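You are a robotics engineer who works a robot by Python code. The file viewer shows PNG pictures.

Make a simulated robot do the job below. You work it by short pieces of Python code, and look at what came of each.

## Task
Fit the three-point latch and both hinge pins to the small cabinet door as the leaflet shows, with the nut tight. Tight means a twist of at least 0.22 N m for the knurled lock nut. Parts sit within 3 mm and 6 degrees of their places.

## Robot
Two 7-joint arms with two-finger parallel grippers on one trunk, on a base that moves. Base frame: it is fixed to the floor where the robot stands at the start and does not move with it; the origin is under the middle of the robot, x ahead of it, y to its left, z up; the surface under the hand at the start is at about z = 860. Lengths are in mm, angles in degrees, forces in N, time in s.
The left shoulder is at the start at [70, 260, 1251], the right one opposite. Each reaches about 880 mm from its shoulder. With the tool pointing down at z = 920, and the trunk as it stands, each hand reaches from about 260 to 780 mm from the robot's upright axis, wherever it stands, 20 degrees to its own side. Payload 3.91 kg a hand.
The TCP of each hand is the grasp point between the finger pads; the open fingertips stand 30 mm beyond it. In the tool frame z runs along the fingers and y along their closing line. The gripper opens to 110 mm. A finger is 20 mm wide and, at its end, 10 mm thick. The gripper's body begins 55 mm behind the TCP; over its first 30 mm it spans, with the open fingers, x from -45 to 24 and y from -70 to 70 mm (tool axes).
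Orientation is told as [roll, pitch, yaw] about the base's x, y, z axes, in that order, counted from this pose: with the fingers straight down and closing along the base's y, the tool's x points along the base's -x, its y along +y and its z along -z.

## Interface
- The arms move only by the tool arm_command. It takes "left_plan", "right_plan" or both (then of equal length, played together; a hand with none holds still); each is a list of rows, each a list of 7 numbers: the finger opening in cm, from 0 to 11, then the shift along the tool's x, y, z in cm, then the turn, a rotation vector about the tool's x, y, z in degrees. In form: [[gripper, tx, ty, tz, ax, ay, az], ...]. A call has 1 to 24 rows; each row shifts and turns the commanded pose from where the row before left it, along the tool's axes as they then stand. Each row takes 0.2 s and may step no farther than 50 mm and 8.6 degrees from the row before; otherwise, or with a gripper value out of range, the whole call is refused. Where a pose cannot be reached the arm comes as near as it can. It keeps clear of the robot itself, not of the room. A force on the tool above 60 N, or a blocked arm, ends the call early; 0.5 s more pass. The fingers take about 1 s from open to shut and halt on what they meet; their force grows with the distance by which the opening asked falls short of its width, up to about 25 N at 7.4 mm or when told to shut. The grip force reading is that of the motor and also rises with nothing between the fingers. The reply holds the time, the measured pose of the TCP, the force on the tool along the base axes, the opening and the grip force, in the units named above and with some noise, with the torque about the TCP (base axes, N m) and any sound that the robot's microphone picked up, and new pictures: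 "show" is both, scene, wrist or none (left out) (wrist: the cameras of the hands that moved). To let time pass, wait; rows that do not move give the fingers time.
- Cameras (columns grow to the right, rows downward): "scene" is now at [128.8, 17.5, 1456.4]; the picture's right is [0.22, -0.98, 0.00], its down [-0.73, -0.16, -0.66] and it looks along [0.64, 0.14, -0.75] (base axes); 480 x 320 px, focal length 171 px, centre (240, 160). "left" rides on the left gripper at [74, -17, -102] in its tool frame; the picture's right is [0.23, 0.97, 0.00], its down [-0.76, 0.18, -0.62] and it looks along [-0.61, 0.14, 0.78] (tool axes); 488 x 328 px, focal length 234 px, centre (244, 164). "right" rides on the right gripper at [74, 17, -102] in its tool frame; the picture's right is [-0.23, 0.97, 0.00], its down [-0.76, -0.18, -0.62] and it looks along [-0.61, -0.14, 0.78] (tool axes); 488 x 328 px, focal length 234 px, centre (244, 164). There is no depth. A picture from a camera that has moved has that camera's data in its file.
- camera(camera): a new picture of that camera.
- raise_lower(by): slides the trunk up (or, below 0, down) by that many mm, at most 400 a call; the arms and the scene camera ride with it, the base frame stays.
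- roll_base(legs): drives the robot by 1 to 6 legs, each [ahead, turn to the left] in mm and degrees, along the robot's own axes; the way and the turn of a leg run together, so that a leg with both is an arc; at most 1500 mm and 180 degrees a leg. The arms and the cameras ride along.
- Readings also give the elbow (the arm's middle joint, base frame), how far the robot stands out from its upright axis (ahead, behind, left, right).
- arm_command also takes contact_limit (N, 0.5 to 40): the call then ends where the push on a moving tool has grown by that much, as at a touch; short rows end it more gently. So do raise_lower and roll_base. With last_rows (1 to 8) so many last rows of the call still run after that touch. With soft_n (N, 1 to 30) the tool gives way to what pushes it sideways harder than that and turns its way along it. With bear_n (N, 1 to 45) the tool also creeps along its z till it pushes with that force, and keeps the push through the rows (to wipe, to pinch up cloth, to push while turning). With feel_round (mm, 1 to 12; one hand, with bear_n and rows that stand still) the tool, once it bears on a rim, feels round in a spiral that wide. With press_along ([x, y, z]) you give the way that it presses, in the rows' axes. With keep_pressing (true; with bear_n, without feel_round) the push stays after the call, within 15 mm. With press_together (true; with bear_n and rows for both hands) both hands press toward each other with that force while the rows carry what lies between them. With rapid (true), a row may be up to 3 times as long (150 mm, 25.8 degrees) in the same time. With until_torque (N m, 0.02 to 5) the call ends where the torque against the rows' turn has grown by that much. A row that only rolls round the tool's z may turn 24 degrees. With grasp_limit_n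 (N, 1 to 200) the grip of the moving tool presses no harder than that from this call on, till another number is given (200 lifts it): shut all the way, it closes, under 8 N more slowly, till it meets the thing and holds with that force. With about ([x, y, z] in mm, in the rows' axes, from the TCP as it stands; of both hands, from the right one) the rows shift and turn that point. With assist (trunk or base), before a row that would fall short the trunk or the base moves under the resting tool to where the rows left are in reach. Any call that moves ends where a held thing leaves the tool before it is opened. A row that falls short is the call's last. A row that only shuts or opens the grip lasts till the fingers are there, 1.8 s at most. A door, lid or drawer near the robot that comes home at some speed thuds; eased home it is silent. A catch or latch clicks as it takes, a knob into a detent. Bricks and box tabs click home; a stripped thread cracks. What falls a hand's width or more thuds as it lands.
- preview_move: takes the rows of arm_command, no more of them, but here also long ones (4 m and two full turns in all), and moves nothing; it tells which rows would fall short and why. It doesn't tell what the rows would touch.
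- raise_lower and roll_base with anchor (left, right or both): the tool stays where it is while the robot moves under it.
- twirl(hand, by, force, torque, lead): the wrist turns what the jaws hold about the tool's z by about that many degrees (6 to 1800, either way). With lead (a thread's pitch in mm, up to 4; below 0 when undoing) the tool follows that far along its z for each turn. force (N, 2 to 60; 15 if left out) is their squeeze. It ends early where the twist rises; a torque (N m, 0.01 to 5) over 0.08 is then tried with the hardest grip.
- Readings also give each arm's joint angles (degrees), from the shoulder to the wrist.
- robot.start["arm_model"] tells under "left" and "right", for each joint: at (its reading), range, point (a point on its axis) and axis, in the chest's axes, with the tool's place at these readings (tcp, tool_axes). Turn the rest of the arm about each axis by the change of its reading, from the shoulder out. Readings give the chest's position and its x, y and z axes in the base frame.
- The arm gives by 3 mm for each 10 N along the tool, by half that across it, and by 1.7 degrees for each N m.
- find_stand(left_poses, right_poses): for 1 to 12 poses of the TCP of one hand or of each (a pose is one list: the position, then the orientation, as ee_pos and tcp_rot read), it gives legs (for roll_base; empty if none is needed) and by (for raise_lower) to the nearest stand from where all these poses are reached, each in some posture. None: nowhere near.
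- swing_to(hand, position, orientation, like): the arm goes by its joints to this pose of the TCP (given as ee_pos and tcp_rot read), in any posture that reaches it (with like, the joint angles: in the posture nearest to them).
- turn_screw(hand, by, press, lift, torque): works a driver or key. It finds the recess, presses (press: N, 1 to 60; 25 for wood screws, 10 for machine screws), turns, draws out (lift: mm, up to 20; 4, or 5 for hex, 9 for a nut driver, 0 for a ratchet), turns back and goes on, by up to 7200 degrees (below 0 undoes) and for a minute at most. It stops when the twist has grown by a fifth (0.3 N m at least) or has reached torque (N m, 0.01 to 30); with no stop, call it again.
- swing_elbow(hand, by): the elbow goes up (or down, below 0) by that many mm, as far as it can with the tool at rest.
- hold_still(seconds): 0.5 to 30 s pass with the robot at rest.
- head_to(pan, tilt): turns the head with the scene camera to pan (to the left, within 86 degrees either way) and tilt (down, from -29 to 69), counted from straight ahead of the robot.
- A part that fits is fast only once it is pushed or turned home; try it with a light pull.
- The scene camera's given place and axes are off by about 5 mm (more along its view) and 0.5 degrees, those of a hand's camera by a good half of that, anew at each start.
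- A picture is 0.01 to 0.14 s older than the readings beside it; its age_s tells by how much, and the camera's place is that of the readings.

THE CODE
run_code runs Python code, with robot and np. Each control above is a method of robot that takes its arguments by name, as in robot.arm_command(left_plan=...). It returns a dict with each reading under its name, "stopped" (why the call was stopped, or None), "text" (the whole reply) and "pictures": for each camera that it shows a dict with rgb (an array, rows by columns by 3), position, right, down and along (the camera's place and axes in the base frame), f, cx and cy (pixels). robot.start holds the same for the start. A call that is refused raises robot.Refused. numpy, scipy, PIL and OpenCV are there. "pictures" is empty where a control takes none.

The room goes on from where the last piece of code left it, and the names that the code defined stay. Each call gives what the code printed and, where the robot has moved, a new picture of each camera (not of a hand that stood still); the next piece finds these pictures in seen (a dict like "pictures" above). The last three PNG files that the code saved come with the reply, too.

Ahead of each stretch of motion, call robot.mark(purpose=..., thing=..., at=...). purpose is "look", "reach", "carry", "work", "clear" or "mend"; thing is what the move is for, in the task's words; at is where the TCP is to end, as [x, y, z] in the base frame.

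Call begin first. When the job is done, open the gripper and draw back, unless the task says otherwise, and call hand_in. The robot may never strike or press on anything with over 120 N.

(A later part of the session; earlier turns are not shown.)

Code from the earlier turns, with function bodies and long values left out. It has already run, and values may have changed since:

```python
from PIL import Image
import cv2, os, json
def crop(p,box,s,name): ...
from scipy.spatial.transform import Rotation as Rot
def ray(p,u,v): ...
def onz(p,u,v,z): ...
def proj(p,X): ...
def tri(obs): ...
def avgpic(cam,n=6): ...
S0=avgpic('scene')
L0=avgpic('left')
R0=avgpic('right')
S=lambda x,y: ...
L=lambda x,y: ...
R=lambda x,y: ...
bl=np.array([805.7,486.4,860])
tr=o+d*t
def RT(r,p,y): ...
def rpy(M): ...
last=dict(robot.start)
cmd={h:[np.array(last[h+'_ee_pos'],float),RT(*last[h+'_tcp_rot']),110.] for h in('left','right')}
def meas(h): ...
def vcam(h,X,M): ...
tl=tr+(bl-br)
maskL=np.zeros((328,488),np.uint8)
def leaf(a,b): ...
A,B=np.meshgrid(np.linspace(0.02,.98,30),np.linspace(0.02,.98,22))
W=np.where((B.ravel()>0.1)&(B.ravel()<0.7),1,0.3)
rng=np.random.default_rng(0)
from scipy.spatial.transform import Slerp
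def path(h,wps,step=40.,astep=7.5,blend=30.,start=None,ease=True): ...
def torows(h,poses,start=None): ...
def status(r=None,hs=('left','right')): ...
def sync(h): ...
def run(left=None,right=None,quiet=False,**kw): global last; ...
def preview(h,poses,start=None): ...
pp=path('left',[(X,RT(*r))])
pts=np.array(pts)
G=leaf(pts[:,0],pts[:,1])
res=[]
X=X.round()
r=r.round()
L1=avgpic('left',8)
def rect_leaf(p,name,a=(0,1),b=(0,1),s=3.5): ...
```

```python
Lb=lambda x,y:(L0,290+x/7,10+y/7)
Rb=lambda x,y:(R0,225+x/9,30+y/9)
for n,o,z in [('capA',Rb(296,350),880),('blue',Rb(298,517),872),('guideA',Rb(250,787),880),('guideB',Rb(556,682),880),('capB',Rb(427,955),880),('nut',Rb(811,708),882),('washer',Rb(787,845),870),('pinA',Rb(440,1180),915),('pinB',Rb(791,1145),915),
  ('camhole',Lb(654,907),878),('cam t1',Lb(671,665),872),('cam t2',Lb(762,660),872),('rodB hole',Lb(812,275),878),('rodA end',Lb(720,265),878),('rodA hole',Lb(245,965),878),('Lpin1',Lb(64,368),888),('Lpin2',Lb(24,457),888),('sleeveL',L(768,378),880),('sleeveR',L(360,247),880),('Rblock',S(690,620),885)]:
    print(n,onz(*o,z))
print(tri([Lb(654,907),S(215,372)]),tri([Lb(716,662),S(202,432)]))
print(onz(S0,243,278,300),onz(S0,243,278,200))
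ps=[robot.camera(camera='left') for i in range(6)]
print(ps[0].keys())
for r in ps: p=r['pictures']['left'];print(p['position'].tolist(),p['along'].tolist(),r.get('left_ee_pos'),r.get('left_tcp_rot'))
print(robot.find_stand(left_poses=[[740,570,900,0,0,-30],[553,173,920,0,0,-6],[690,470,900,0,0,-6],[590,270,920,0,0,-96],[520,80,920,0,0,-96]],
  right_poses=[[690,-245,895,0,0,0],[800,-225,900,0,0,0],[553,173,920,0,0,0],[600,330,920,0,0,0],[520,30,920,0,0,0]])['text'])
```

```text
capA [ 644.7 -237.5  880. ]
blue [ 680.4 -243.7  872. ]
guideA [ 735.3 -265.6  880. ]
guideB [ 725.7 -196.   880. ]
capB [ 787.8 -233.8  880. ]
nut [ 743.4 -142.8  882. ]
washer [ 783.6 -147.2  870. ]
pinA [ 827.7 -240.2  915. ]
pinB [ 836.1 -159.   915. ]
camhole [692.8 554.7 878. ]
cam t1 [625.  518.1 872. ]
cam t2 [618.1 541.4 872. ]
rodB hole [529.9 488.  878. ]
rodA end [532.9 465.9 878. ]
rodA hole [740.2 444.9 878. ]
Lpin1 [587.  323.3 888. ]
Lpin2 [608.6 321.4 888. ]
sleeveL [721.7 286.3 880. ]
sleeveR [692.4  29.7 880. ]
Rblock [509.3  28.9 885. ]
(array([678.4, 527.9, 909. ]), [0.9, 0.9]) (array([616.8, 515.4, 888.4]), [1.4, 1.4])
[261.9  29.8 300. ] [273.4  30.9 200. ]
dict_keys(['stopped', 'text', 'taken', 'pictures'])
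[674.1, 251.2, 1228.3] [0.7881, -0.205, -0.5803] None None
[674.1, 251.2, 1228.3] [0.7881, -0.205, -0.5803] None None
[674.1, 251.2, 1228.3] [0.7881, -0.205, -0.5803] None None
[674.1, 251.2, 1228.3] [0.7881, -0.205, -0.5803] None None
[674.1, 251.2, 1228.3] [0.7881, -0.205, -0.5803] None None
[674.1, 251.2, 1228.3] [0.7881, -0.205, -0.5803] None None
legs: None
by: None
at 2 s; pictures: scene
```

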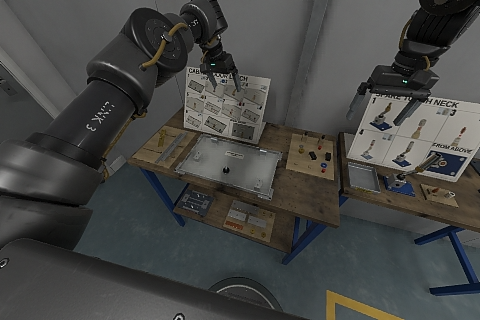

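```python
X,M=meas('left');print(M.T@(L1['position']-X),(M.T@L1['along']).tolist())
from scipy.optimize import least_squares
AM=robot.start['arm_model']
def fk(h,q,full=False):
    a=AM[h];Rm=np.eye(3);t=np.zeros(3);pts=[];axs=[]
    for i in range(7):
        ax=np.array(a['axis'][i]);ax=ax/np.linalg.norm(ax);p=np.array(a['point'][i])
        pts.append(Rm@p+t);axs.append(Rm@ax)
        Ri=cv2.Rodrigues(ax*np.radians(q[i]-a['at'][i]))[0]
        t=t+Rm@(p-Ri@p);Rm=Rm@Ri
    X=Rm@np.array(a['tcp'])+t;M=Rm@np.array(a['tool_axes']).T
    return (X,M,pts,axs) if full else (X,M)
X,M=fk('left',last['left_joint angles']);print(X+last['chest position'],rpy(M),last['left_ee_pos'],last['left_joint angles'],last['chest position'])
def ik(h,X,M,base=(0,0,0,1250.5),q0=None,tries=3):
    Rz=Rot.from_euler('z',base[2],degrees=True).as_matrix()
    Xc=Rz.T@(np.array(X,float)-[base[0],base[1],base[3]]);Mc=Rz.T@M
    rg=np.array(AM[h]['range']);best=None
    def f(q):
        x,m=fk(h,q);return np.r_[x-Xc,300*Rot.from_matrix(m@Mc.T).as_rotvec()]
    def J(q):
        x,m,p,a=fk(h,q,True);return np.array([np.r_[np.cross(a[i],x-p[i]),300*a[i]] for i in range(7)]).T*np.pi/180
    for k in range(tries):
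        q=np.array(q0 if q0 is not None else AM[h]['at'],float)+(rng.normal(0,25,7) if k else 0)
        q=np.clip(q,rg[:,0]+1,rg[:,1]-1)
        s=least_squares(f,q,J,bounds=(rg[:,0],rg[:,1]),max_nfev=60)
        e=np.linalg.norm(s.fun)
        if best is None or e<best[0]: best=(e,s.x)
        if e<.5:break
    return best
TP=[('left',[680,545,900],20),('left',[553,173,925],-6),('left',[640,455,905],-6),('left',[590,270,925],-96),('left',[520,80,925],-96),('left',[590,270,925],84),('left',[598,322,925],-6),
 ('right',[680,-245,895],0),('right',[790,-233,900],0),('right',[553,173,925],0),('right',[553,173,925],60),('right',[553,173,1000],30),('right',[598,322,925],-6),('right',[510,29,925],-6)]
for base in [(0,0,0,1250),(110,0,0,1250),(130,14,12,1250),(130,23,20,1250),(121,70,8,1250),(130,14,12,1150)]:
    print(base,[int(ik(h,X,RT(0,0,y),base)[0]) for h,X,y in TP])
for h,X,y in TP: print(h,X,y,ik(h,X,RT(0,0,y),(130,14,12,1250)))
```

```text
[  74.7  -17.8 -101.6] [-0.6106145740582604, 0.14173208669929555, 0.7790613310564918]
[ 771.9  225.3 1152. ] [ -6.9 -17.  -17.8] [772.1, 225.3, 1151.3] [108.8, 1.9, -146.9, 24.9, -49.4, 61.3, 118.0] [-0.1, -0.4, 1250.4]
(0, 0, 0, 1250) [25, 0, 2, 0, 0, 73, 0, 0, 63, 47, 47, 44, 164, 9]
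(110, 0, 0, 1250) [3, 2, 0, 0, 0, 172, 0, 0, 16, 23, 20, 18, 136, 84]
(130, 14, 12, 1250) [0, 0, 0, 0, 0, 137, 0, 0, 0, 62, 0, 0, 60, 131]
(130, 23, 20, 1250) [0, 1, 0, 0, 0, 103, 0, 0, 0, 91, 0, 21, 18, 148]
(121, 70, 8, 1250) [2, 1, 0, 0, 0, 138, 0, 0, 1, 59, 0, 0, 41, 112]
(130, 14, 12, 1150) [0, 0, 0, 0, 0, 177, 0, 0, 0, 77, 0, 0, 69, 155]
left [680, 545, 900] 20 (np.float64(6.679488328515486), array([  90.7,   29.8, -118.3,   51.6,  -66.9,   16.9,  123.5]))
left [553, 173, 925] -6 (np.float64(7.874264628495323e-07), array([  89.5,   10. , -101.9,  106.2,  -78.6,   -3.8,  167.9]))
left [640, 455, 905] -6 (np.float64(1.4363220503231349e-06), array([  93.5,   32.8, -115.8,   77.7,  -67.2,    7.8,  117.9]))
left [590, 270, 925] -96 (np.float64(1.5863313711240047e-06), array([  94.4,   20.5, -110. ,  101.4,  -71.1,    0.5,   62.2]))
left [520, 80, 925] -96 (np.float64(0.012326448377519776), array([  93.6,   -4.6, -107.3,  106.1,  -72.1,   -1.3,   91.9]))
left [590, 270, 925] 84 (np.float64(137.2311793442613), array([ 75.2,  -6.6, -33.6,   2. , -84. , -59.3, 164.8]))
left [598, 322, 925] -6 (np.float64(2.2094646151399235e-07), array([ 87.9,  27.8, -98.9,  97.4, -80.5,  -3.1, 141.4]))
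right [680, -245, 895] 0 (np.float64(1.2423600670954298e-07), array([ 109.4,   39.3, -146.4,  106.1,  -44.3,    3.5,  162.7]))
right [790, -233, 900] 0 (np.float64(3.0918300431325027e-06), array([  94.1,   36.2, -119.6,   73.6,  -64.7,   10.6,  141. ]))
right [553, 173, 925] 0 (np.float64(62.04065786219993), array([ 83.1, -14.3, -95.8,  61.1, -84. ,   0.9, 172. ]))
right [553, 173, 925] 60 (np.float64(0.4322363330530251), array([  91.4,  -10.8, -104.8,   85.7,  -75. ,    2.4,  138.7]))
right [553, 173, 1000] 30 (np.float64(3.357980301399856e-06), array([ 100.8,  -10. , -101.4,   89.7,  -76.7,   10.7,  171.9]))
right [598, 322, 925] -6 (np.float64(60.65403096215736), array([ 78.2, -23. , -80.6,  45. , -84. , -16.9, 172. ]))
right [510, 29, 925] -6 (np.float64(131.929568590991), array([ 72.4,  18.2, -85.3,  97.6, -84. ,  -7.1, 172. ]))
at 2 s; pictures: none, as the robot has not moved
```

```python
def TY(yaw,tilt):  # yaw, then tilt about tool y: +tilt lifts the camera side (fingers swing toward the camera side)
    return RT(0,0,yaw)@Rot.from_euler('y',tilt,degrees=True).as_matrix()
print(TY(180,50)[:,2],TY(84,-40)[:,2],TY(264,-40)[:,2])
def ik2(h,X,M,base):
    best=None
    for j7 in (100,0,-100):
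        q0=np.array([95,20,-110,85,-65,5,j7]);b=ik(h,X,M,base,q0,2)
        if best is None or b[0]<best[0]: best=b
        if best[0]<.5:break
    return best
TP=[('left',[660,540,900],TY(20,0)),('left',[660,540,980],TY(20,0)),('left',[520,176,925],TY(-6,0)),('left',[640,455,905],TY(-6,0)),('left',[640,455,905],TY(-186,0)),('left',[590,270,925],TY(-96,0)),('left',[520,80,925],TY(-96,0)),('left',[520,80,925],TY(-276,0)),
 ('right',[680,-245,895],TY(84,0)),('right',[790,-233,900],TY(174,0)),('right',[553,173,925],TY(84,0)),('right',[553,173,925],TY(174,0)),('right',[598,322,925],TY(174,0)),('right',[598,322,980],TY(84,0)),('right',[510,29,925],TY(174,0)),
 ('right',[810,-240,925],TY(180,50)),('right',[818,-159,925],TY(180,50)),('right',[718,240,900],TY(84,-40)),('right',[698,70,900],TY(264,-40))]
for base in [(110,0,0,1250),(130,14,12,1250),(130,23,20,1250),(121,70,8,1250),(130,18,16,1200)]:
    print(base,[int(ik2(h,X,M,base)[0]) for h,X,M in TP])
for h,X,M in TP: print(h,X,ik2(h,X,M,(130,20,18,1250)))
print('neighbour leaflet',onz(S0,347,158,860),onz(S0,456,183,860),tri([(S0,373,88),(L1,0,0)])[0], 'table back',onz(R0,241,180,860),onz(R0,355,170,860),'table front',onz(S0,338,226,860),onz(S0,128,161,860))
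```

```text
[ 0.8 -0.  -0.6] [ 0.1  0.6 -0.8] [-0.1 -0.6 -0.8]
(110, 0, 0, 1250) [0, 0, 11, 0, 0, 0, 0, 0, 0, 0, 20, 20, 136, 135, 0, 0, 0, 7, 64]
(130, 14, 12, 1250) [0, 0, 5, 0, 0, 0, 0, 0, 0, 0, 0, 0, 58, 56, 0, 0, 0, 0, 21]
(130, 23, 20, 1250) [0, 0, 0, 0, 0, 0, 0, 0, 0, 0, 0, 0, 10, 7, 0, 0, 0, 0, 21]
(121, 70, 8, 1250) [0, 0, 0, 0, 0, 0, 0, 0, 0, 0, 0, 0, 40, 38, 0, 0, 0, 0, 25]
(130, 18, 16, 1200) [0, 1, 3, 0, 0, 0, 0, 0, 0, 0, 0, 0, 32, 31, 0, 0, 0, 0, 31]
left [660, 540, 900] (np.float64(0.006940082183840921), array([ 84.2,  19.4, -99.1,  35.6, -79.1,   5.7, 109.2]))
left [660, 540, 980] (np.float64(4.5653325584938143e-07), array([ 102. ,   20.4, -129.9,   55.2,  -65.8,   29.1,  129.1]))
left [520, 176, 925] (np.float64(1.2145982312057068e-06), array([  88.9,    3.8, -101.2,  107.1,  -79.5,   -4.3,  169. ]))
left [640, 455, 905] (np.float64(1.3557488821211787e-07), array([  88.2,   23.1, -105.1,   66.3,  -74.8,    4.8,  110. ]))
left [640, 455, 905] (np.float64(0.4071488324535828), array([ 100.4,   17.8, -135.9,   73.9,  -50.6,   20.5,  -54.7]))
left [590, 270, 925] (np.float64(2.2111788100301032e-11), array([  96.2,   10.8, -113.4,   94.4,  -67.4,    4.5,   59.2]))
left [520, 80, 925] (np.float64(0.1477027578673386), array([ 86.5, -10.1, -98.3,  97.2, -82.8,  -4.3,  83.2]))
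left [520, 80, 925] (np.float64(4.643476141477537e-07), array([  95.1,  -12. , -108.8,   99.3,  -69.6,    1.8,  -93.2]))
right [680, -245, 895] (np.float64(8.77644899156783e-07), array([ 107.7,   53.7, -139.4,  110.5,  -53.7,   -1.7,   75.6]))
right [790, -233, 900] (np.float64(1.1023287795503113e-06), array([  94.9,   47.4, -119. ,   81.1,  -65.4,    7.1,  -31.6]))
right [553, 173, 925] (np.float64(0.040567794811351816), array([  93.9,   -3.5, -108.3,   95.3,  -71.2,    2.2,  122.5]))
right [553, 173, 925] (np.float64(3.0205010794975623e-07), array([  95.5,   -4. , -110.7,   95.7,  -68.5,    3.5,   33.4]))
right [598, 322, 925] (np.float64(22.6477940863685), array([ 86.6, -23. , -99.8,  45.1, -78.9,   3.4,   2.8]))
right [598, 322, 980] (np.float64(20.101199564705073), array([  94.8,  -23. , -102.7,   49.2,  -79.2,   12.5,   97.2]))
right [510, 29, 925] (np.float64(0.4858761616220171), array([  95.1,   12.3, -111.6,  128.5,  -70.7,   -8.6,   47.8]))
right [810, -240, 925] (np.float64(0.04405271313431043), array([ 104.4,   55.9, -147. ,  112. ,  -15.9,  -51.5,  -38.9]))
right [818, -159, 925] (np.float64(2.0169016520001696e-06), array([ 101.6,   41.4, -141.3,  109.6,  -33.1,  -53.8,  -16.8]))
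right [718, 240, 900] (np.float64(1.7775359111985367e-07), array([ 66.7,  13.1, -75.9,  72.4, -50.4, -12.6,  67.4]))
right [698, 70, 900] (np.float64(28.511803797051062), array([  91.7,  -19.9, -147. ,   51.4,  -84. ,   36.2,  -96.3]))
neighbour leaflet [ 759.8 -357.   860. ] [ 709.2 -773.2  860. ] [ 750.4 -203.3 1072.1] table back [ 913.4 -333.3  860. ] [945.3 -48.3 860. ] table front [ 415.1 -267.3  860. ] [520.5 634.9 860. ]
at 2 s; pictures: none, as the robot has not moved
```

```python
robot.mark(purpose='reach',thing='cabinet door and latch parts',at=[770,-10,1203])
r=robot.roll_base(legs=[[130,21]]);last.update(r);status(r);print(r['robot x, y, heading'],r['chest position'])
r=robot.head_to(pan=-12,tilt=54);last.update(r)
sync('left');sync('right')
S2=avgpic('scene');L2=avgpic('left');R2=avgpic('right')
crop(S2,(100,40,400,260),4.5,'a.png');crop(L2,(0,0,488,240),3,'b.png');crop(R2,(0,0,488,240),3,'c.png')
for h,p in(('left',L2),('right',R2)):
    X,M=meas(h);print(M.T@(p['position']-X),(M.T@p['along']).round(4).tolist())
```

```text
t 4.1 stopped None
left pos [771.0, 499.5, 1151.8] rot [-6.9, -17.1, 2.5] F [-0.6, -0.3, 0.1] T [0.04, 0.0, -0.03] w 110.2 gf 0.0
right pos [762.6, -9.6, 1202.5] rot [0.0, 0.0, 20.2] F [0.2, 0.0, 0.3] T [0.03, 0.0, -0.01] w 110.2 gf 0.0
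[127.2, 24.3, 19.9] [121.9, 20.1, 1250.7]
[  75.5  -17.7 -103.1] [-0.6056, 0.1391, 0.7835]
[  74.8   15.8 -103.4] [-0.6078, -0.1399, 0.7817]
at 5 s; pictures: scene, right, left, a.png, b.png, c.png
```

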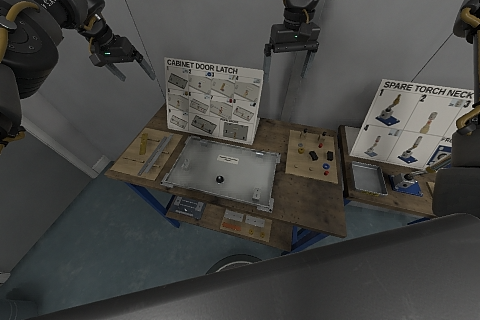

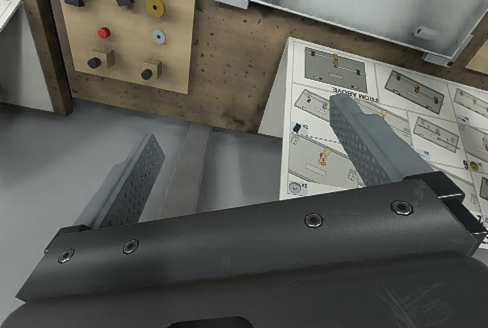

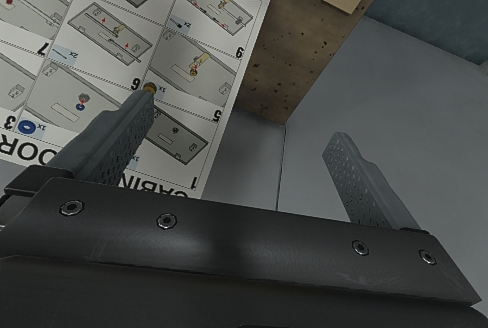

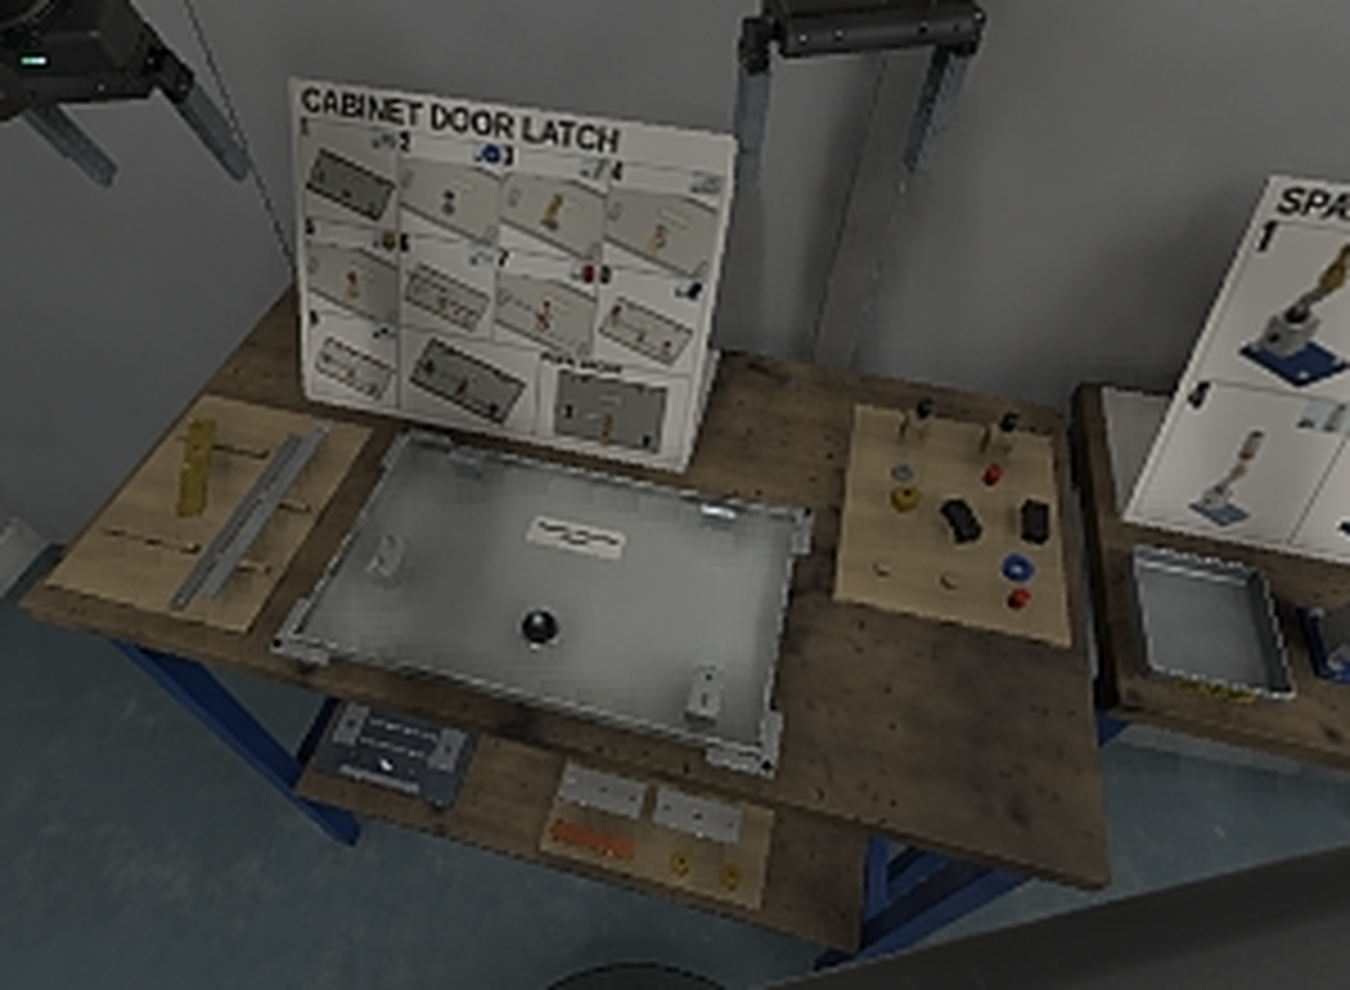

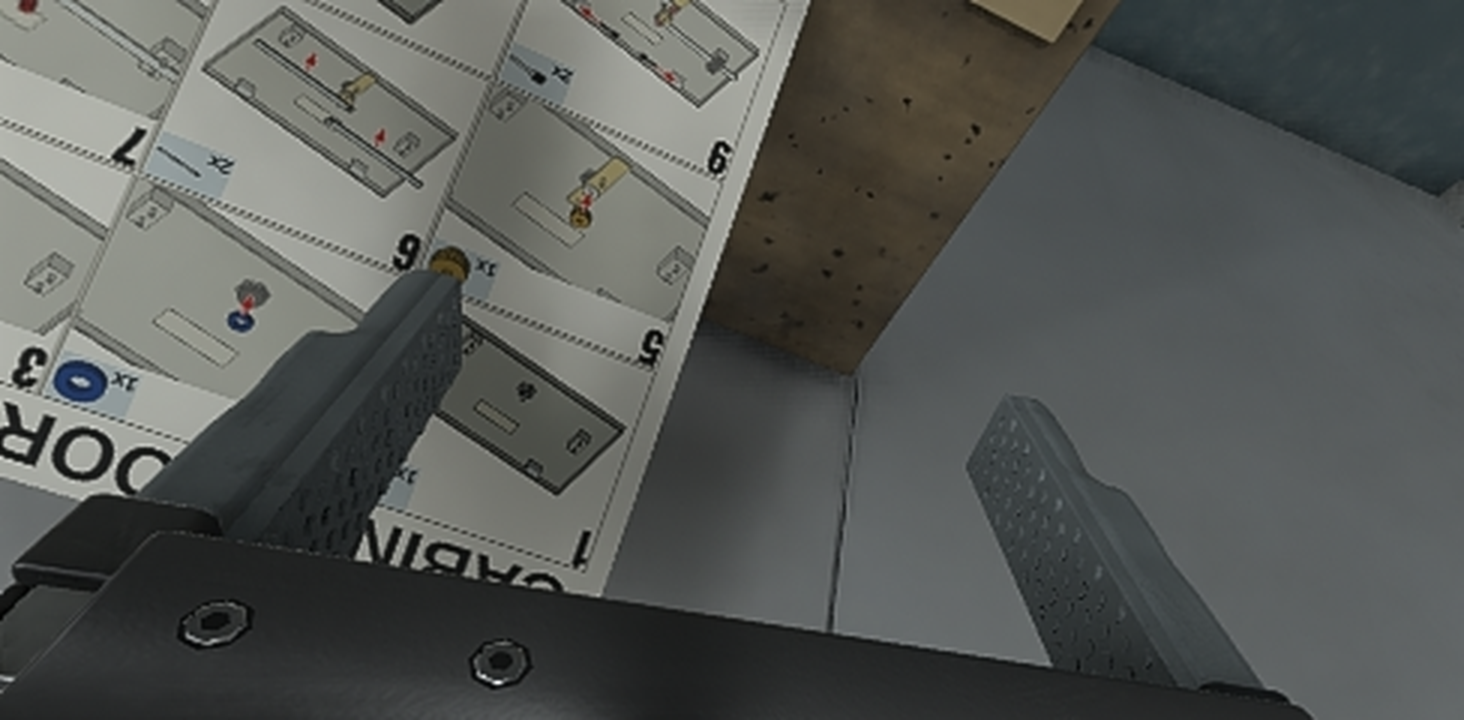

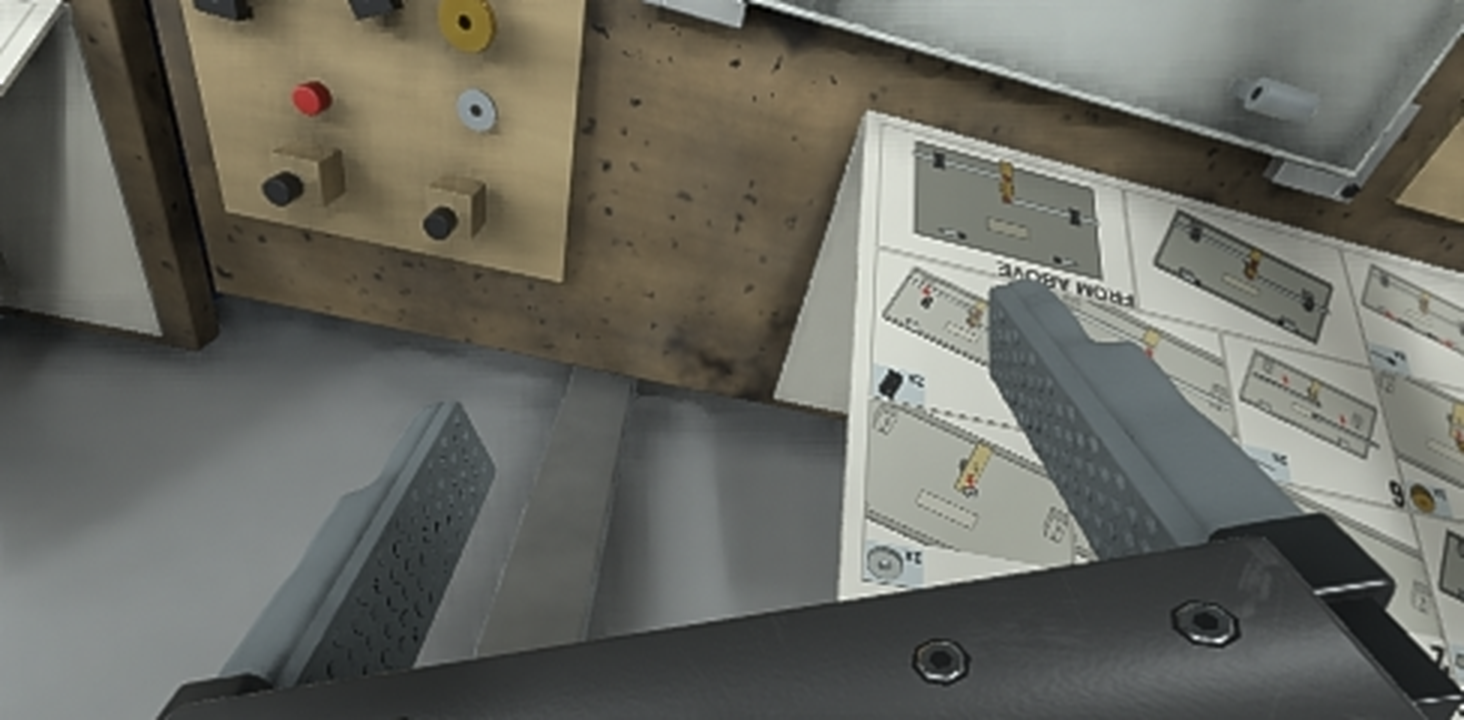

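```python
PIC={}
def snap(name,cam,n=6):
    p=avgpic(cam,n);p['cam']=cam
    if cam!='scene': p['X'],p['M']=meas(cam);p['cmd']=[np.array(cmd[cam][0]),np.array(cmd[cam][1])];p['w']=last[cam+'_grip_width'];p['q']=last[cam+'_joint angles']
    PIC[name]=p;return p
robot.mark(purpose='reach',thing='blue spacer',at=[680,-240,985])
run(right=path('right',[([680,-240,985],TY(20,0),50)]),left=path('left',[([630,510,1000],TY(15,0),50)]))
R3=snap('R3','right');L3=snap('L3','left')
crop(R3,(100,0,420,210),4.5,'a.png');crop(L3,(60,0,380,210),4.5,'b.png')
for h,p in(('left',L3),('right',R3)):
    X,M=meas(h);print(M.T@(p['position']-X),(M.T@p['along']).round(4).tolist())
```

```text
t 7.8 stopped None
left pos [627.2, 510.4, 998.8] rot [-0.1, 0.1, 15.0] F [0.4, 0.2, 0.0] T [-0.02, -0.02, -0.01] w 50.3 gf 0.1
right pos [679.5, -241.2, 984.7] rot [-0.1, -0.2, 20.3] F [-0.5, -0.1, 0.8] T [0.02, 0.0, 0.0] w 50.0 gf 0.0
  >> left joints allow a turn about the tool's z of: [310.0, -50.0]
  >> right joints allow a turn about the tool's z of: [30.0, -310.0]
[  73.5  -17.4 -102.5] [-0.6087, 0.1411, 0.7808]
[  72.1   16.1 -104.7] [-0.6062, -0.1419, 0.7826]
at 8 s; pictures: scene, right, left, a.png, b.png
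```

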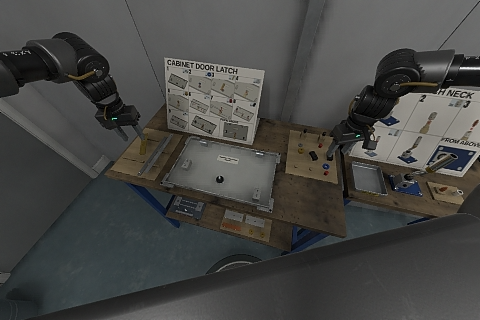

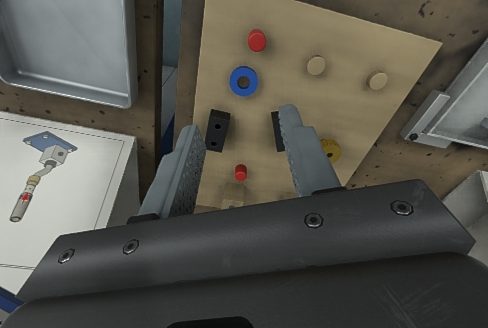

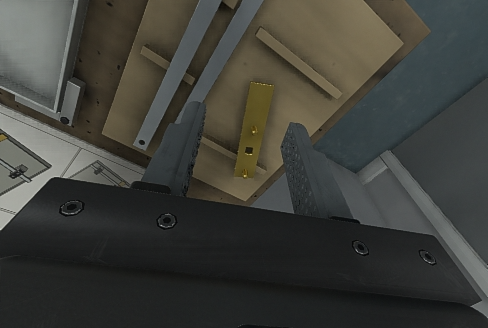

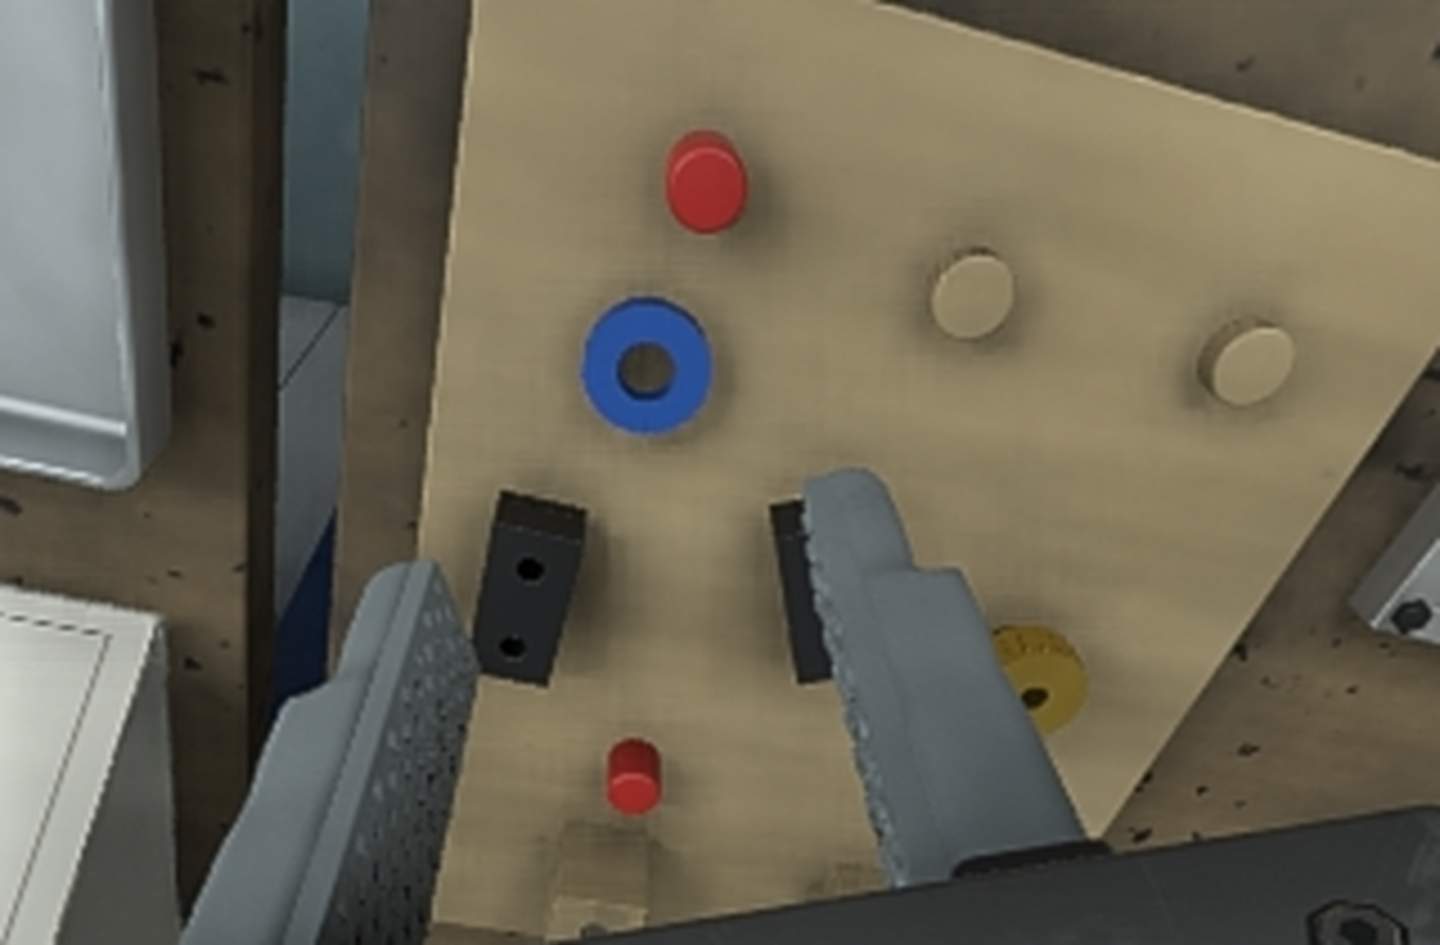

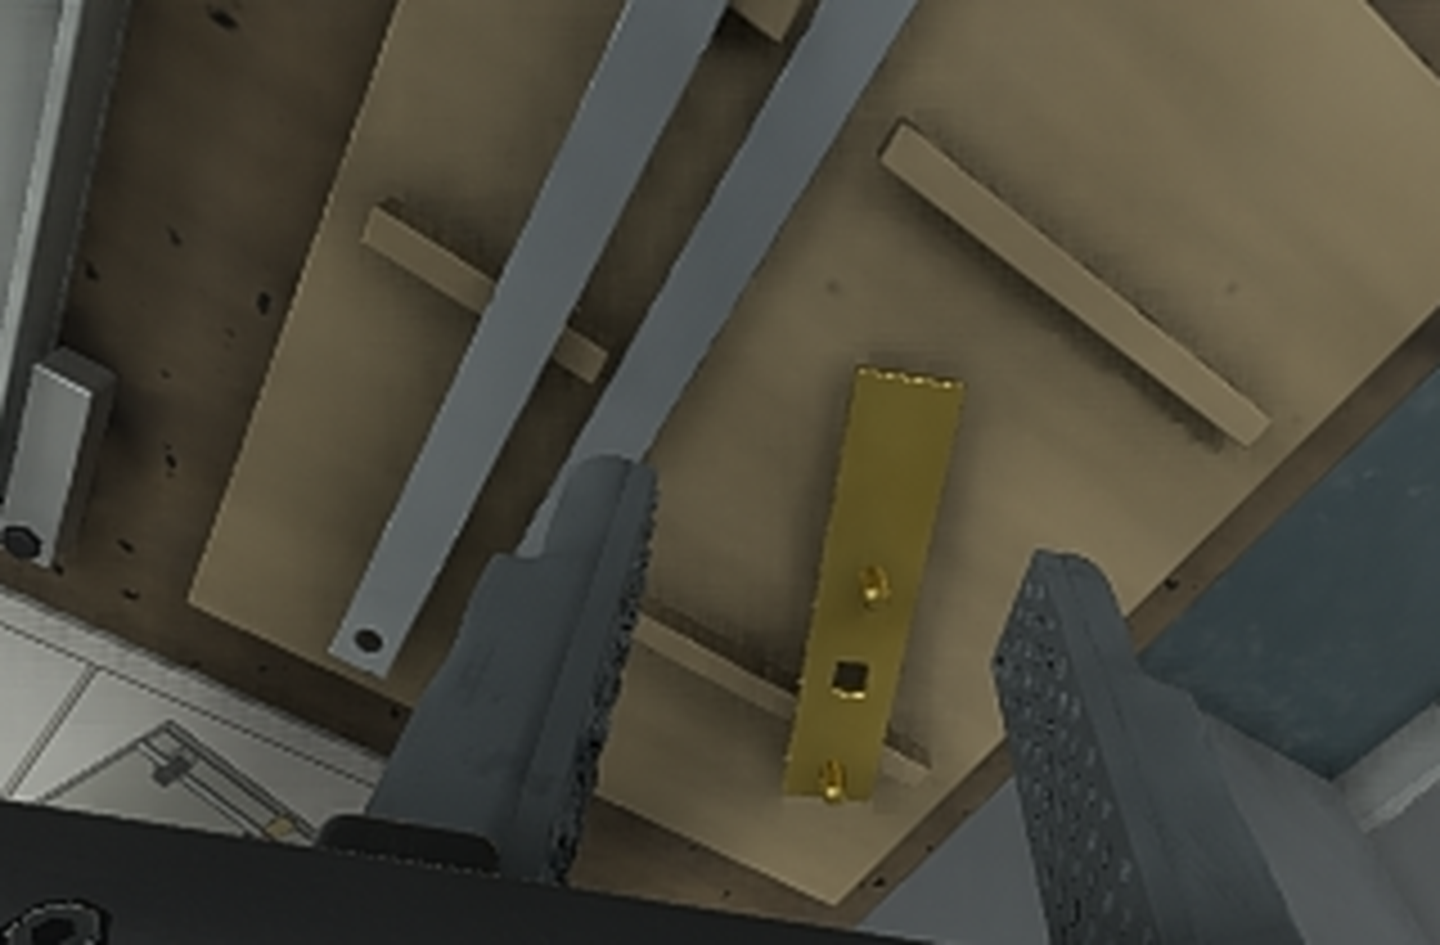

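```python
def orth(r,d,a):
    U,_,V=np.linalg.svd(np.array([r,d,a]).T);return U@V
NOM={'left':(np.array([74.3,-17.3,-102.3]),orth([0.228,0.974,0],[-0.761,0.178,-0.6235],[-0.607,0.142,0.782])),
     'right':(np.array([74.3,17.3,-102.3]),orth([-0.228,0.974,0],[-0.761,-0.178,-0.6235],[-0.607,-0.142,0.782]))}
def mk(pos,Rc,p=None,f=234.3,cx=244.,cy=164.):
    q=dict(p) if p else dict(f=f,cx=cx,cy=cy)
    q.update(position=pos,right=Rc[:,0],down=Rc[:,1],along=Rc[:,2]);return q
from PIL import ImageDraw
def view(p,box,s,name=None,pts=(),lines=(),gain=1.,grid=0):
    a=np.clip(p['rgb'].astype(float)*gain,0,255).astype(np.uint8)
    box=[int(round(b)) for b in box]
    im=Image.fromarray(a).crop(box);im=im.resize((int(im.width*s),int(im.height*s)),Image.BICUBIC);d=ImageDraw.Draw(im)
    T=lambda X:(proj(p,X)-box[:2])*s
    for X in pts:
        u,v=T(X);d.line([u-5,v,u+5,v],fill=(0,255,0));d.line([u,v-5,u,v+5],fill=(0,255,0))
    for i,l in enumerate(lines):
        d.line([tuple(x) for x in T(np.array(l))],fill=[(0,255,0),(255,0,255),(0,255,255),(255,255,0)][i%4])
    if grid:
        for u in range(-(-box[0]//grid)*grid,box[2],grid): d.line([(u-box[0])*s,0,(u-box[0])*s,8],fill=(255,255,0));d.text(((u-box[0])*s+2,8),str(u),fill=(255,255,0))
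        for v in range(-(-box[1]//grid)*grid,box[3],grid): d.line([0,(v-box[1])*s,8,(v-box[1])*s],fill=(255,255,0));d.text((10,(v-box[1])*s),str(v),fill=(255,255,0))
    if name: im.save(name)
    return im
def tile(ims,name,cols=2):
    w=max(i.width for i in ims);h=max(i.height for i in ims);o=Image.new('RGB',(w*min(cols,len(ims)),h*(-(-len(ims)//cols))))
    for k,i in enumerate(ims):o.paste(i,(k%cols*w,k//cols*h))
    o.save(name)
def fing(w,zt=30):
    return [[(10,s*w/2,-20),(10,s*w/2,zt),(-10,s*w/2,zt),(-10,s*w/2,-20)] for s in(-1,1)]+[[(10,s*w/2,zt),(10,s*(w/2+10),zt),(10,s*(w/2+10),zt-20)] for s in(-1,1)]
tile([view(mk(*NOM['right'],R2),(110,80,390,200),5,lines=fing(110.2)),view(mk(*NOM['right'],R3),(110,80,390,200),5,lines=fing(50))],'a.png',1)
tile([view(mk(*NOM['left'],L2),(100,80,380,200),5,lines=fing(110.2),gain=1.6),view(mk(*NOM['left'],L3),(100,80,380,200),5,lines=fing(50.3),gain=1.6)],'b.png',1)
```

```text
at 8 s; pictures: a.png, b.png
```

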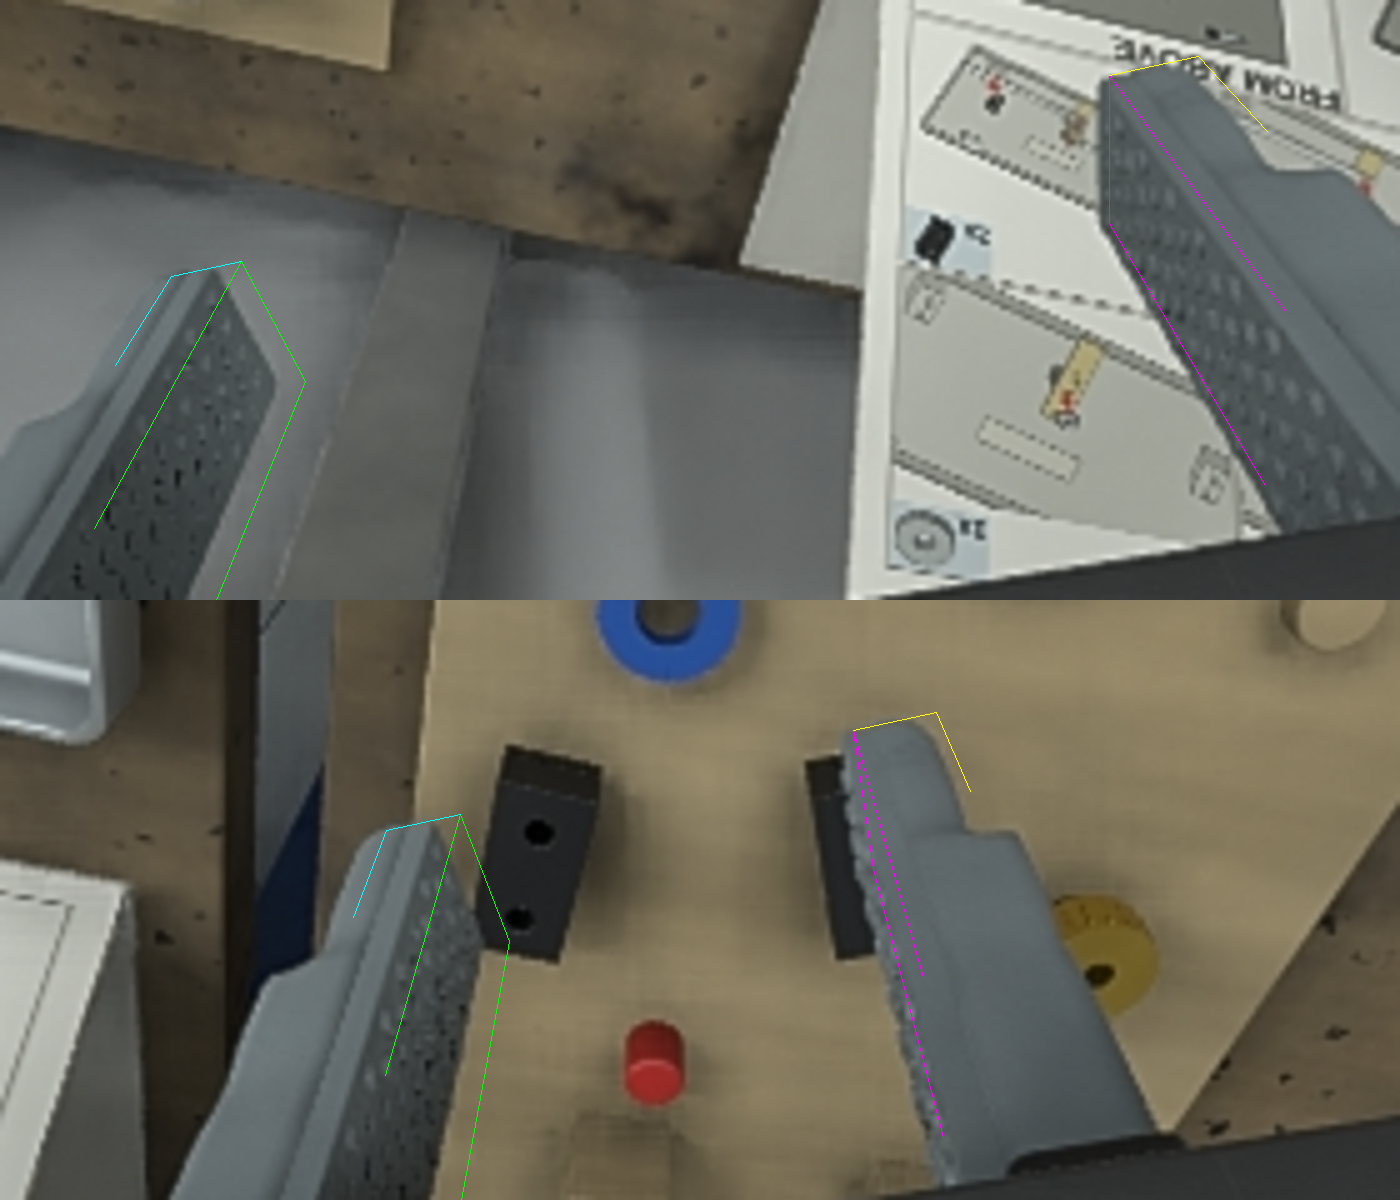

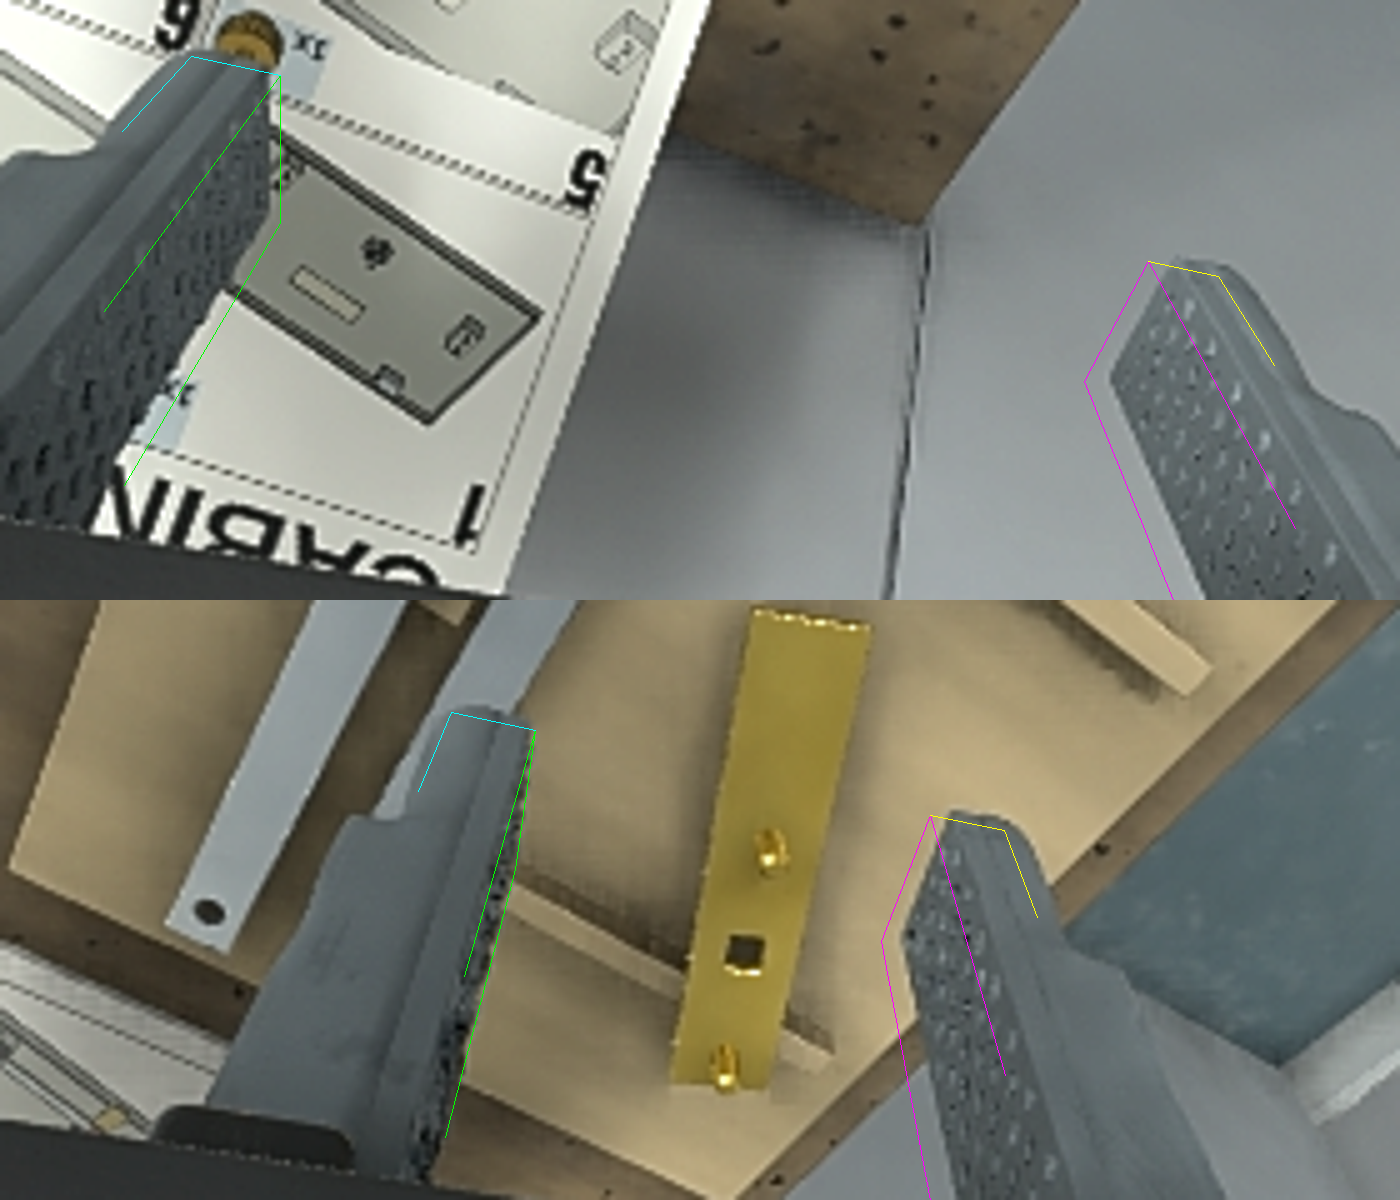

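```python
for n,p,c in(('L0',L0,'left'),('R0',R0,'right'),('L1',L1,'left'),('L2',L2,'left'),('R2',R2,'right'),('S0',S0,'scene'),('S2',S2,'scene')):
    p['cam']=c;PIC[n]=p
def toolpose(p):  # tool pose implied by the camera's given pose
    t,Rn=NOM[p['cam']];M=orth(p['right'],p['down'],p['along'])@Rn.T
    return p['position']-M@t,M
def ortho(p,x0,x1,y0,y1,z,s=2,name=None,gain=1.):
    xs=x1-(np.arange(int((x1-x0)*s))+.5)/s;ys=y1-(np.arange(int((y1-y0)*s))+.5)/s
    Y,Xg=np.meshgrid(ys,xs);G=np.stack([Xg,Y,np.full_like(Y,z)],-1)
    uv=(proj(p,G)-.5).astype(np.float32)
    im=Image.fromarray(np.clip(cv2.remap(p['rgb'],uv[...,0],uv[...,1],cv2.INTER_CUBIC)*float(gain),0,255).astype(np.uint8))
    if name: im.save(name)
    return im
from scipy import ndimage as ndi
def specks(p):
    a=p['rgb'].astype(float);g=a.mean(2);bg=np.stack([ndi.median_filter(a[...,k],9) for k in range(3)],-1);b=bg.mean(2)
    d=ndi.gaussian_filter((b-g)/(b+1),.7)
    brown=(bg[...,0]>bg[...,2]*1.25)&(bg[...,0]<bg[...,1]*1.35)&(b>30)&(bg[...,2]>bg[...,0]*.45)
    brown=ndi.binary_erosion(brown,iterations=3)
    pk=(d==ndi.maximum_filter(d,7))&(d>.14)&brown;out=[]
    for v,u in zip(*np.nonzero(pk)):
        if not(5<u<482 and 5<v<322):continue
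        w=d[v-5:v+6,u-5:u+6]-.45*d[v,u];lab,_=ndi.label(w>0);m=lab==lab[5,5]
        if m[0].any() or m[-1].any() or m[:,0].any() or m[:,-1].any():continue
        cy,cx=ndi.center_of_mass(w*m);out.append((u-5+cx+.5,v-5+cy+.5))
    return np.array(out).reshape(-1,2)
for n in('L0','R0','L1','L2','R2','L3','R3'):
    PIC[n]['sp']=specks(PIC[n]);print(n,len(PIC[n]['sp']))
from scipy.spatial import cKDTree
for a,b in(('R0','R2'),('R0','R3'),('L0','L3'),('L0','R0'),('L1','R2'),('L1','R0'),('L0','R2')):
    A=np.array([onz(PIC[a],*x,860)[:2] for x in PIC[a]['sp']]);B=np.array([onz(PIC[b],*x,860)[:2] for x in PIC[b]['sp']])
    d,i=cKDTree(B).query(A);m=d<8;print(a,b,np.c_[A[m],B[i[m]]-A[m]].round(1).tolist())
```

```text
L0 27
R0 47
L1 31
L2 26
R2 45
L3 22
R3 34
R0 R2 [[745.3, 45.9, -0.2, -0.6], [750.7, 69.9, -0.7, -0.7], [742.5, 14.0, -0.5, -0.9], [744.0, -8.7, -0.5, -1.0], [823.4, 36.2, -0.6, -0.5], [871.5, -263.9, -1.7, -1.4], [909.6, -120.1, 0.1, -0.6], [875.6, -292.8, -0.1, -1.4], [891.2, -224.0, 0.4, -2.1], [877.9, -312.2, -0.1, -1.5], [901.1, -359.0, -0.6, -1.4]]
R0 R3 [[622.0, -68.5, 1.3, 1.8], [641.3, -330.1, 1.0, 1.8], [745.3, 45.9, 2.0, 1.3], [742.5, 14.0, 2.3, 1.3], [744.0, -8.7, 2.1, 1.4], [685.9, -336.9, 1.6, 1.5], [735.4, -387.9, 1.6, 0.8], [747.5, -400.5, 1.6, 0.6], [741.7, -444.6, 1.3, 0.7], [871.5, -263.9, 3.7, 1.1]]
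L0 L3 [[526.1, 587.3, 2.2, 0.7], [528.3, 618.4, 2.5, 0.7], [673.1, 379.8, 3.4, -1.3], [678.3, 399.0, 2.9, -1.5], [756.3, 378.4, 4.1, -1.3], [771.7, 381.1, 3.7, -1.7]]
L0 R0 [[618.8, -66.6, 3.2, -1.9], [740.6, -5.7, 3.5, -2.9], [739.0, 17.0, 3.5, -3.0]]
L1 R2 [[800.6, 12.5, 3.5, -4.4], [800.0, -57.7, 3.6, -4.5], [801.7, -74.5, 3.5, -4.4], [809.1, 13.0, 3.8, -4.3], [813.0, -27.1, 3.5, -4.3], [821.2, 7.9, 3.8, -4.3], [815.7, -239.7, 3.0, 3.9], [826.2, -33.4, 3.6, -4.5], [828.4, 7.3, -3.4, -3.7], [827.5, -73.0, 3.6, -4.3], [843.1, -30.6, 3.4, -4.6], [845.9, -59.4, 3.5, -4.3], [867.3, -260.4, 2.5, -4.9], [871.6, -289.4, 3.8, -4.8], [878.5, -43.9, 3.4, -4.5], [879.1, -156.6, 3.6, -4.7], [888.5, -221.3, 3.1, -4.7], [896.5, -205.2, 3.2, -4.7], [899.2, -317.9, 3.0, -6.8], [905.9, -116.1, 3.8, -4.6]]
L1 R0 [[867.3, -260.4, 4.2, -3.5], [871.6, -289.4, 4.0, -3.4], [888.5, -221.3, 2.8, -2.7], [905.9, -116.1, 3.7, -4.0], [924.5, -113.2, 2.9, -4.4]]
L0 R2 [[740.6, -5.7, 2.9, -4.0], [739.0, 17.0, 3.0, -3.9], [766.5, -59.3, 2.8, -3.7], [782.4, -84.1, 3.4, -5.1], [782.2, -64.7, 3.0, -4.4], [802.0, -74.5, 3.1, -4.4], [800.3, -57.9, 3.2, -4.3], [880.8, -156.7, 1.9, -4.6], [896.8, -204.2, 2.9, -5.7], [771.7, 381.1, 4.9, -5.0]]
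at 8 s; pictures: none, as the robot has not moved
```

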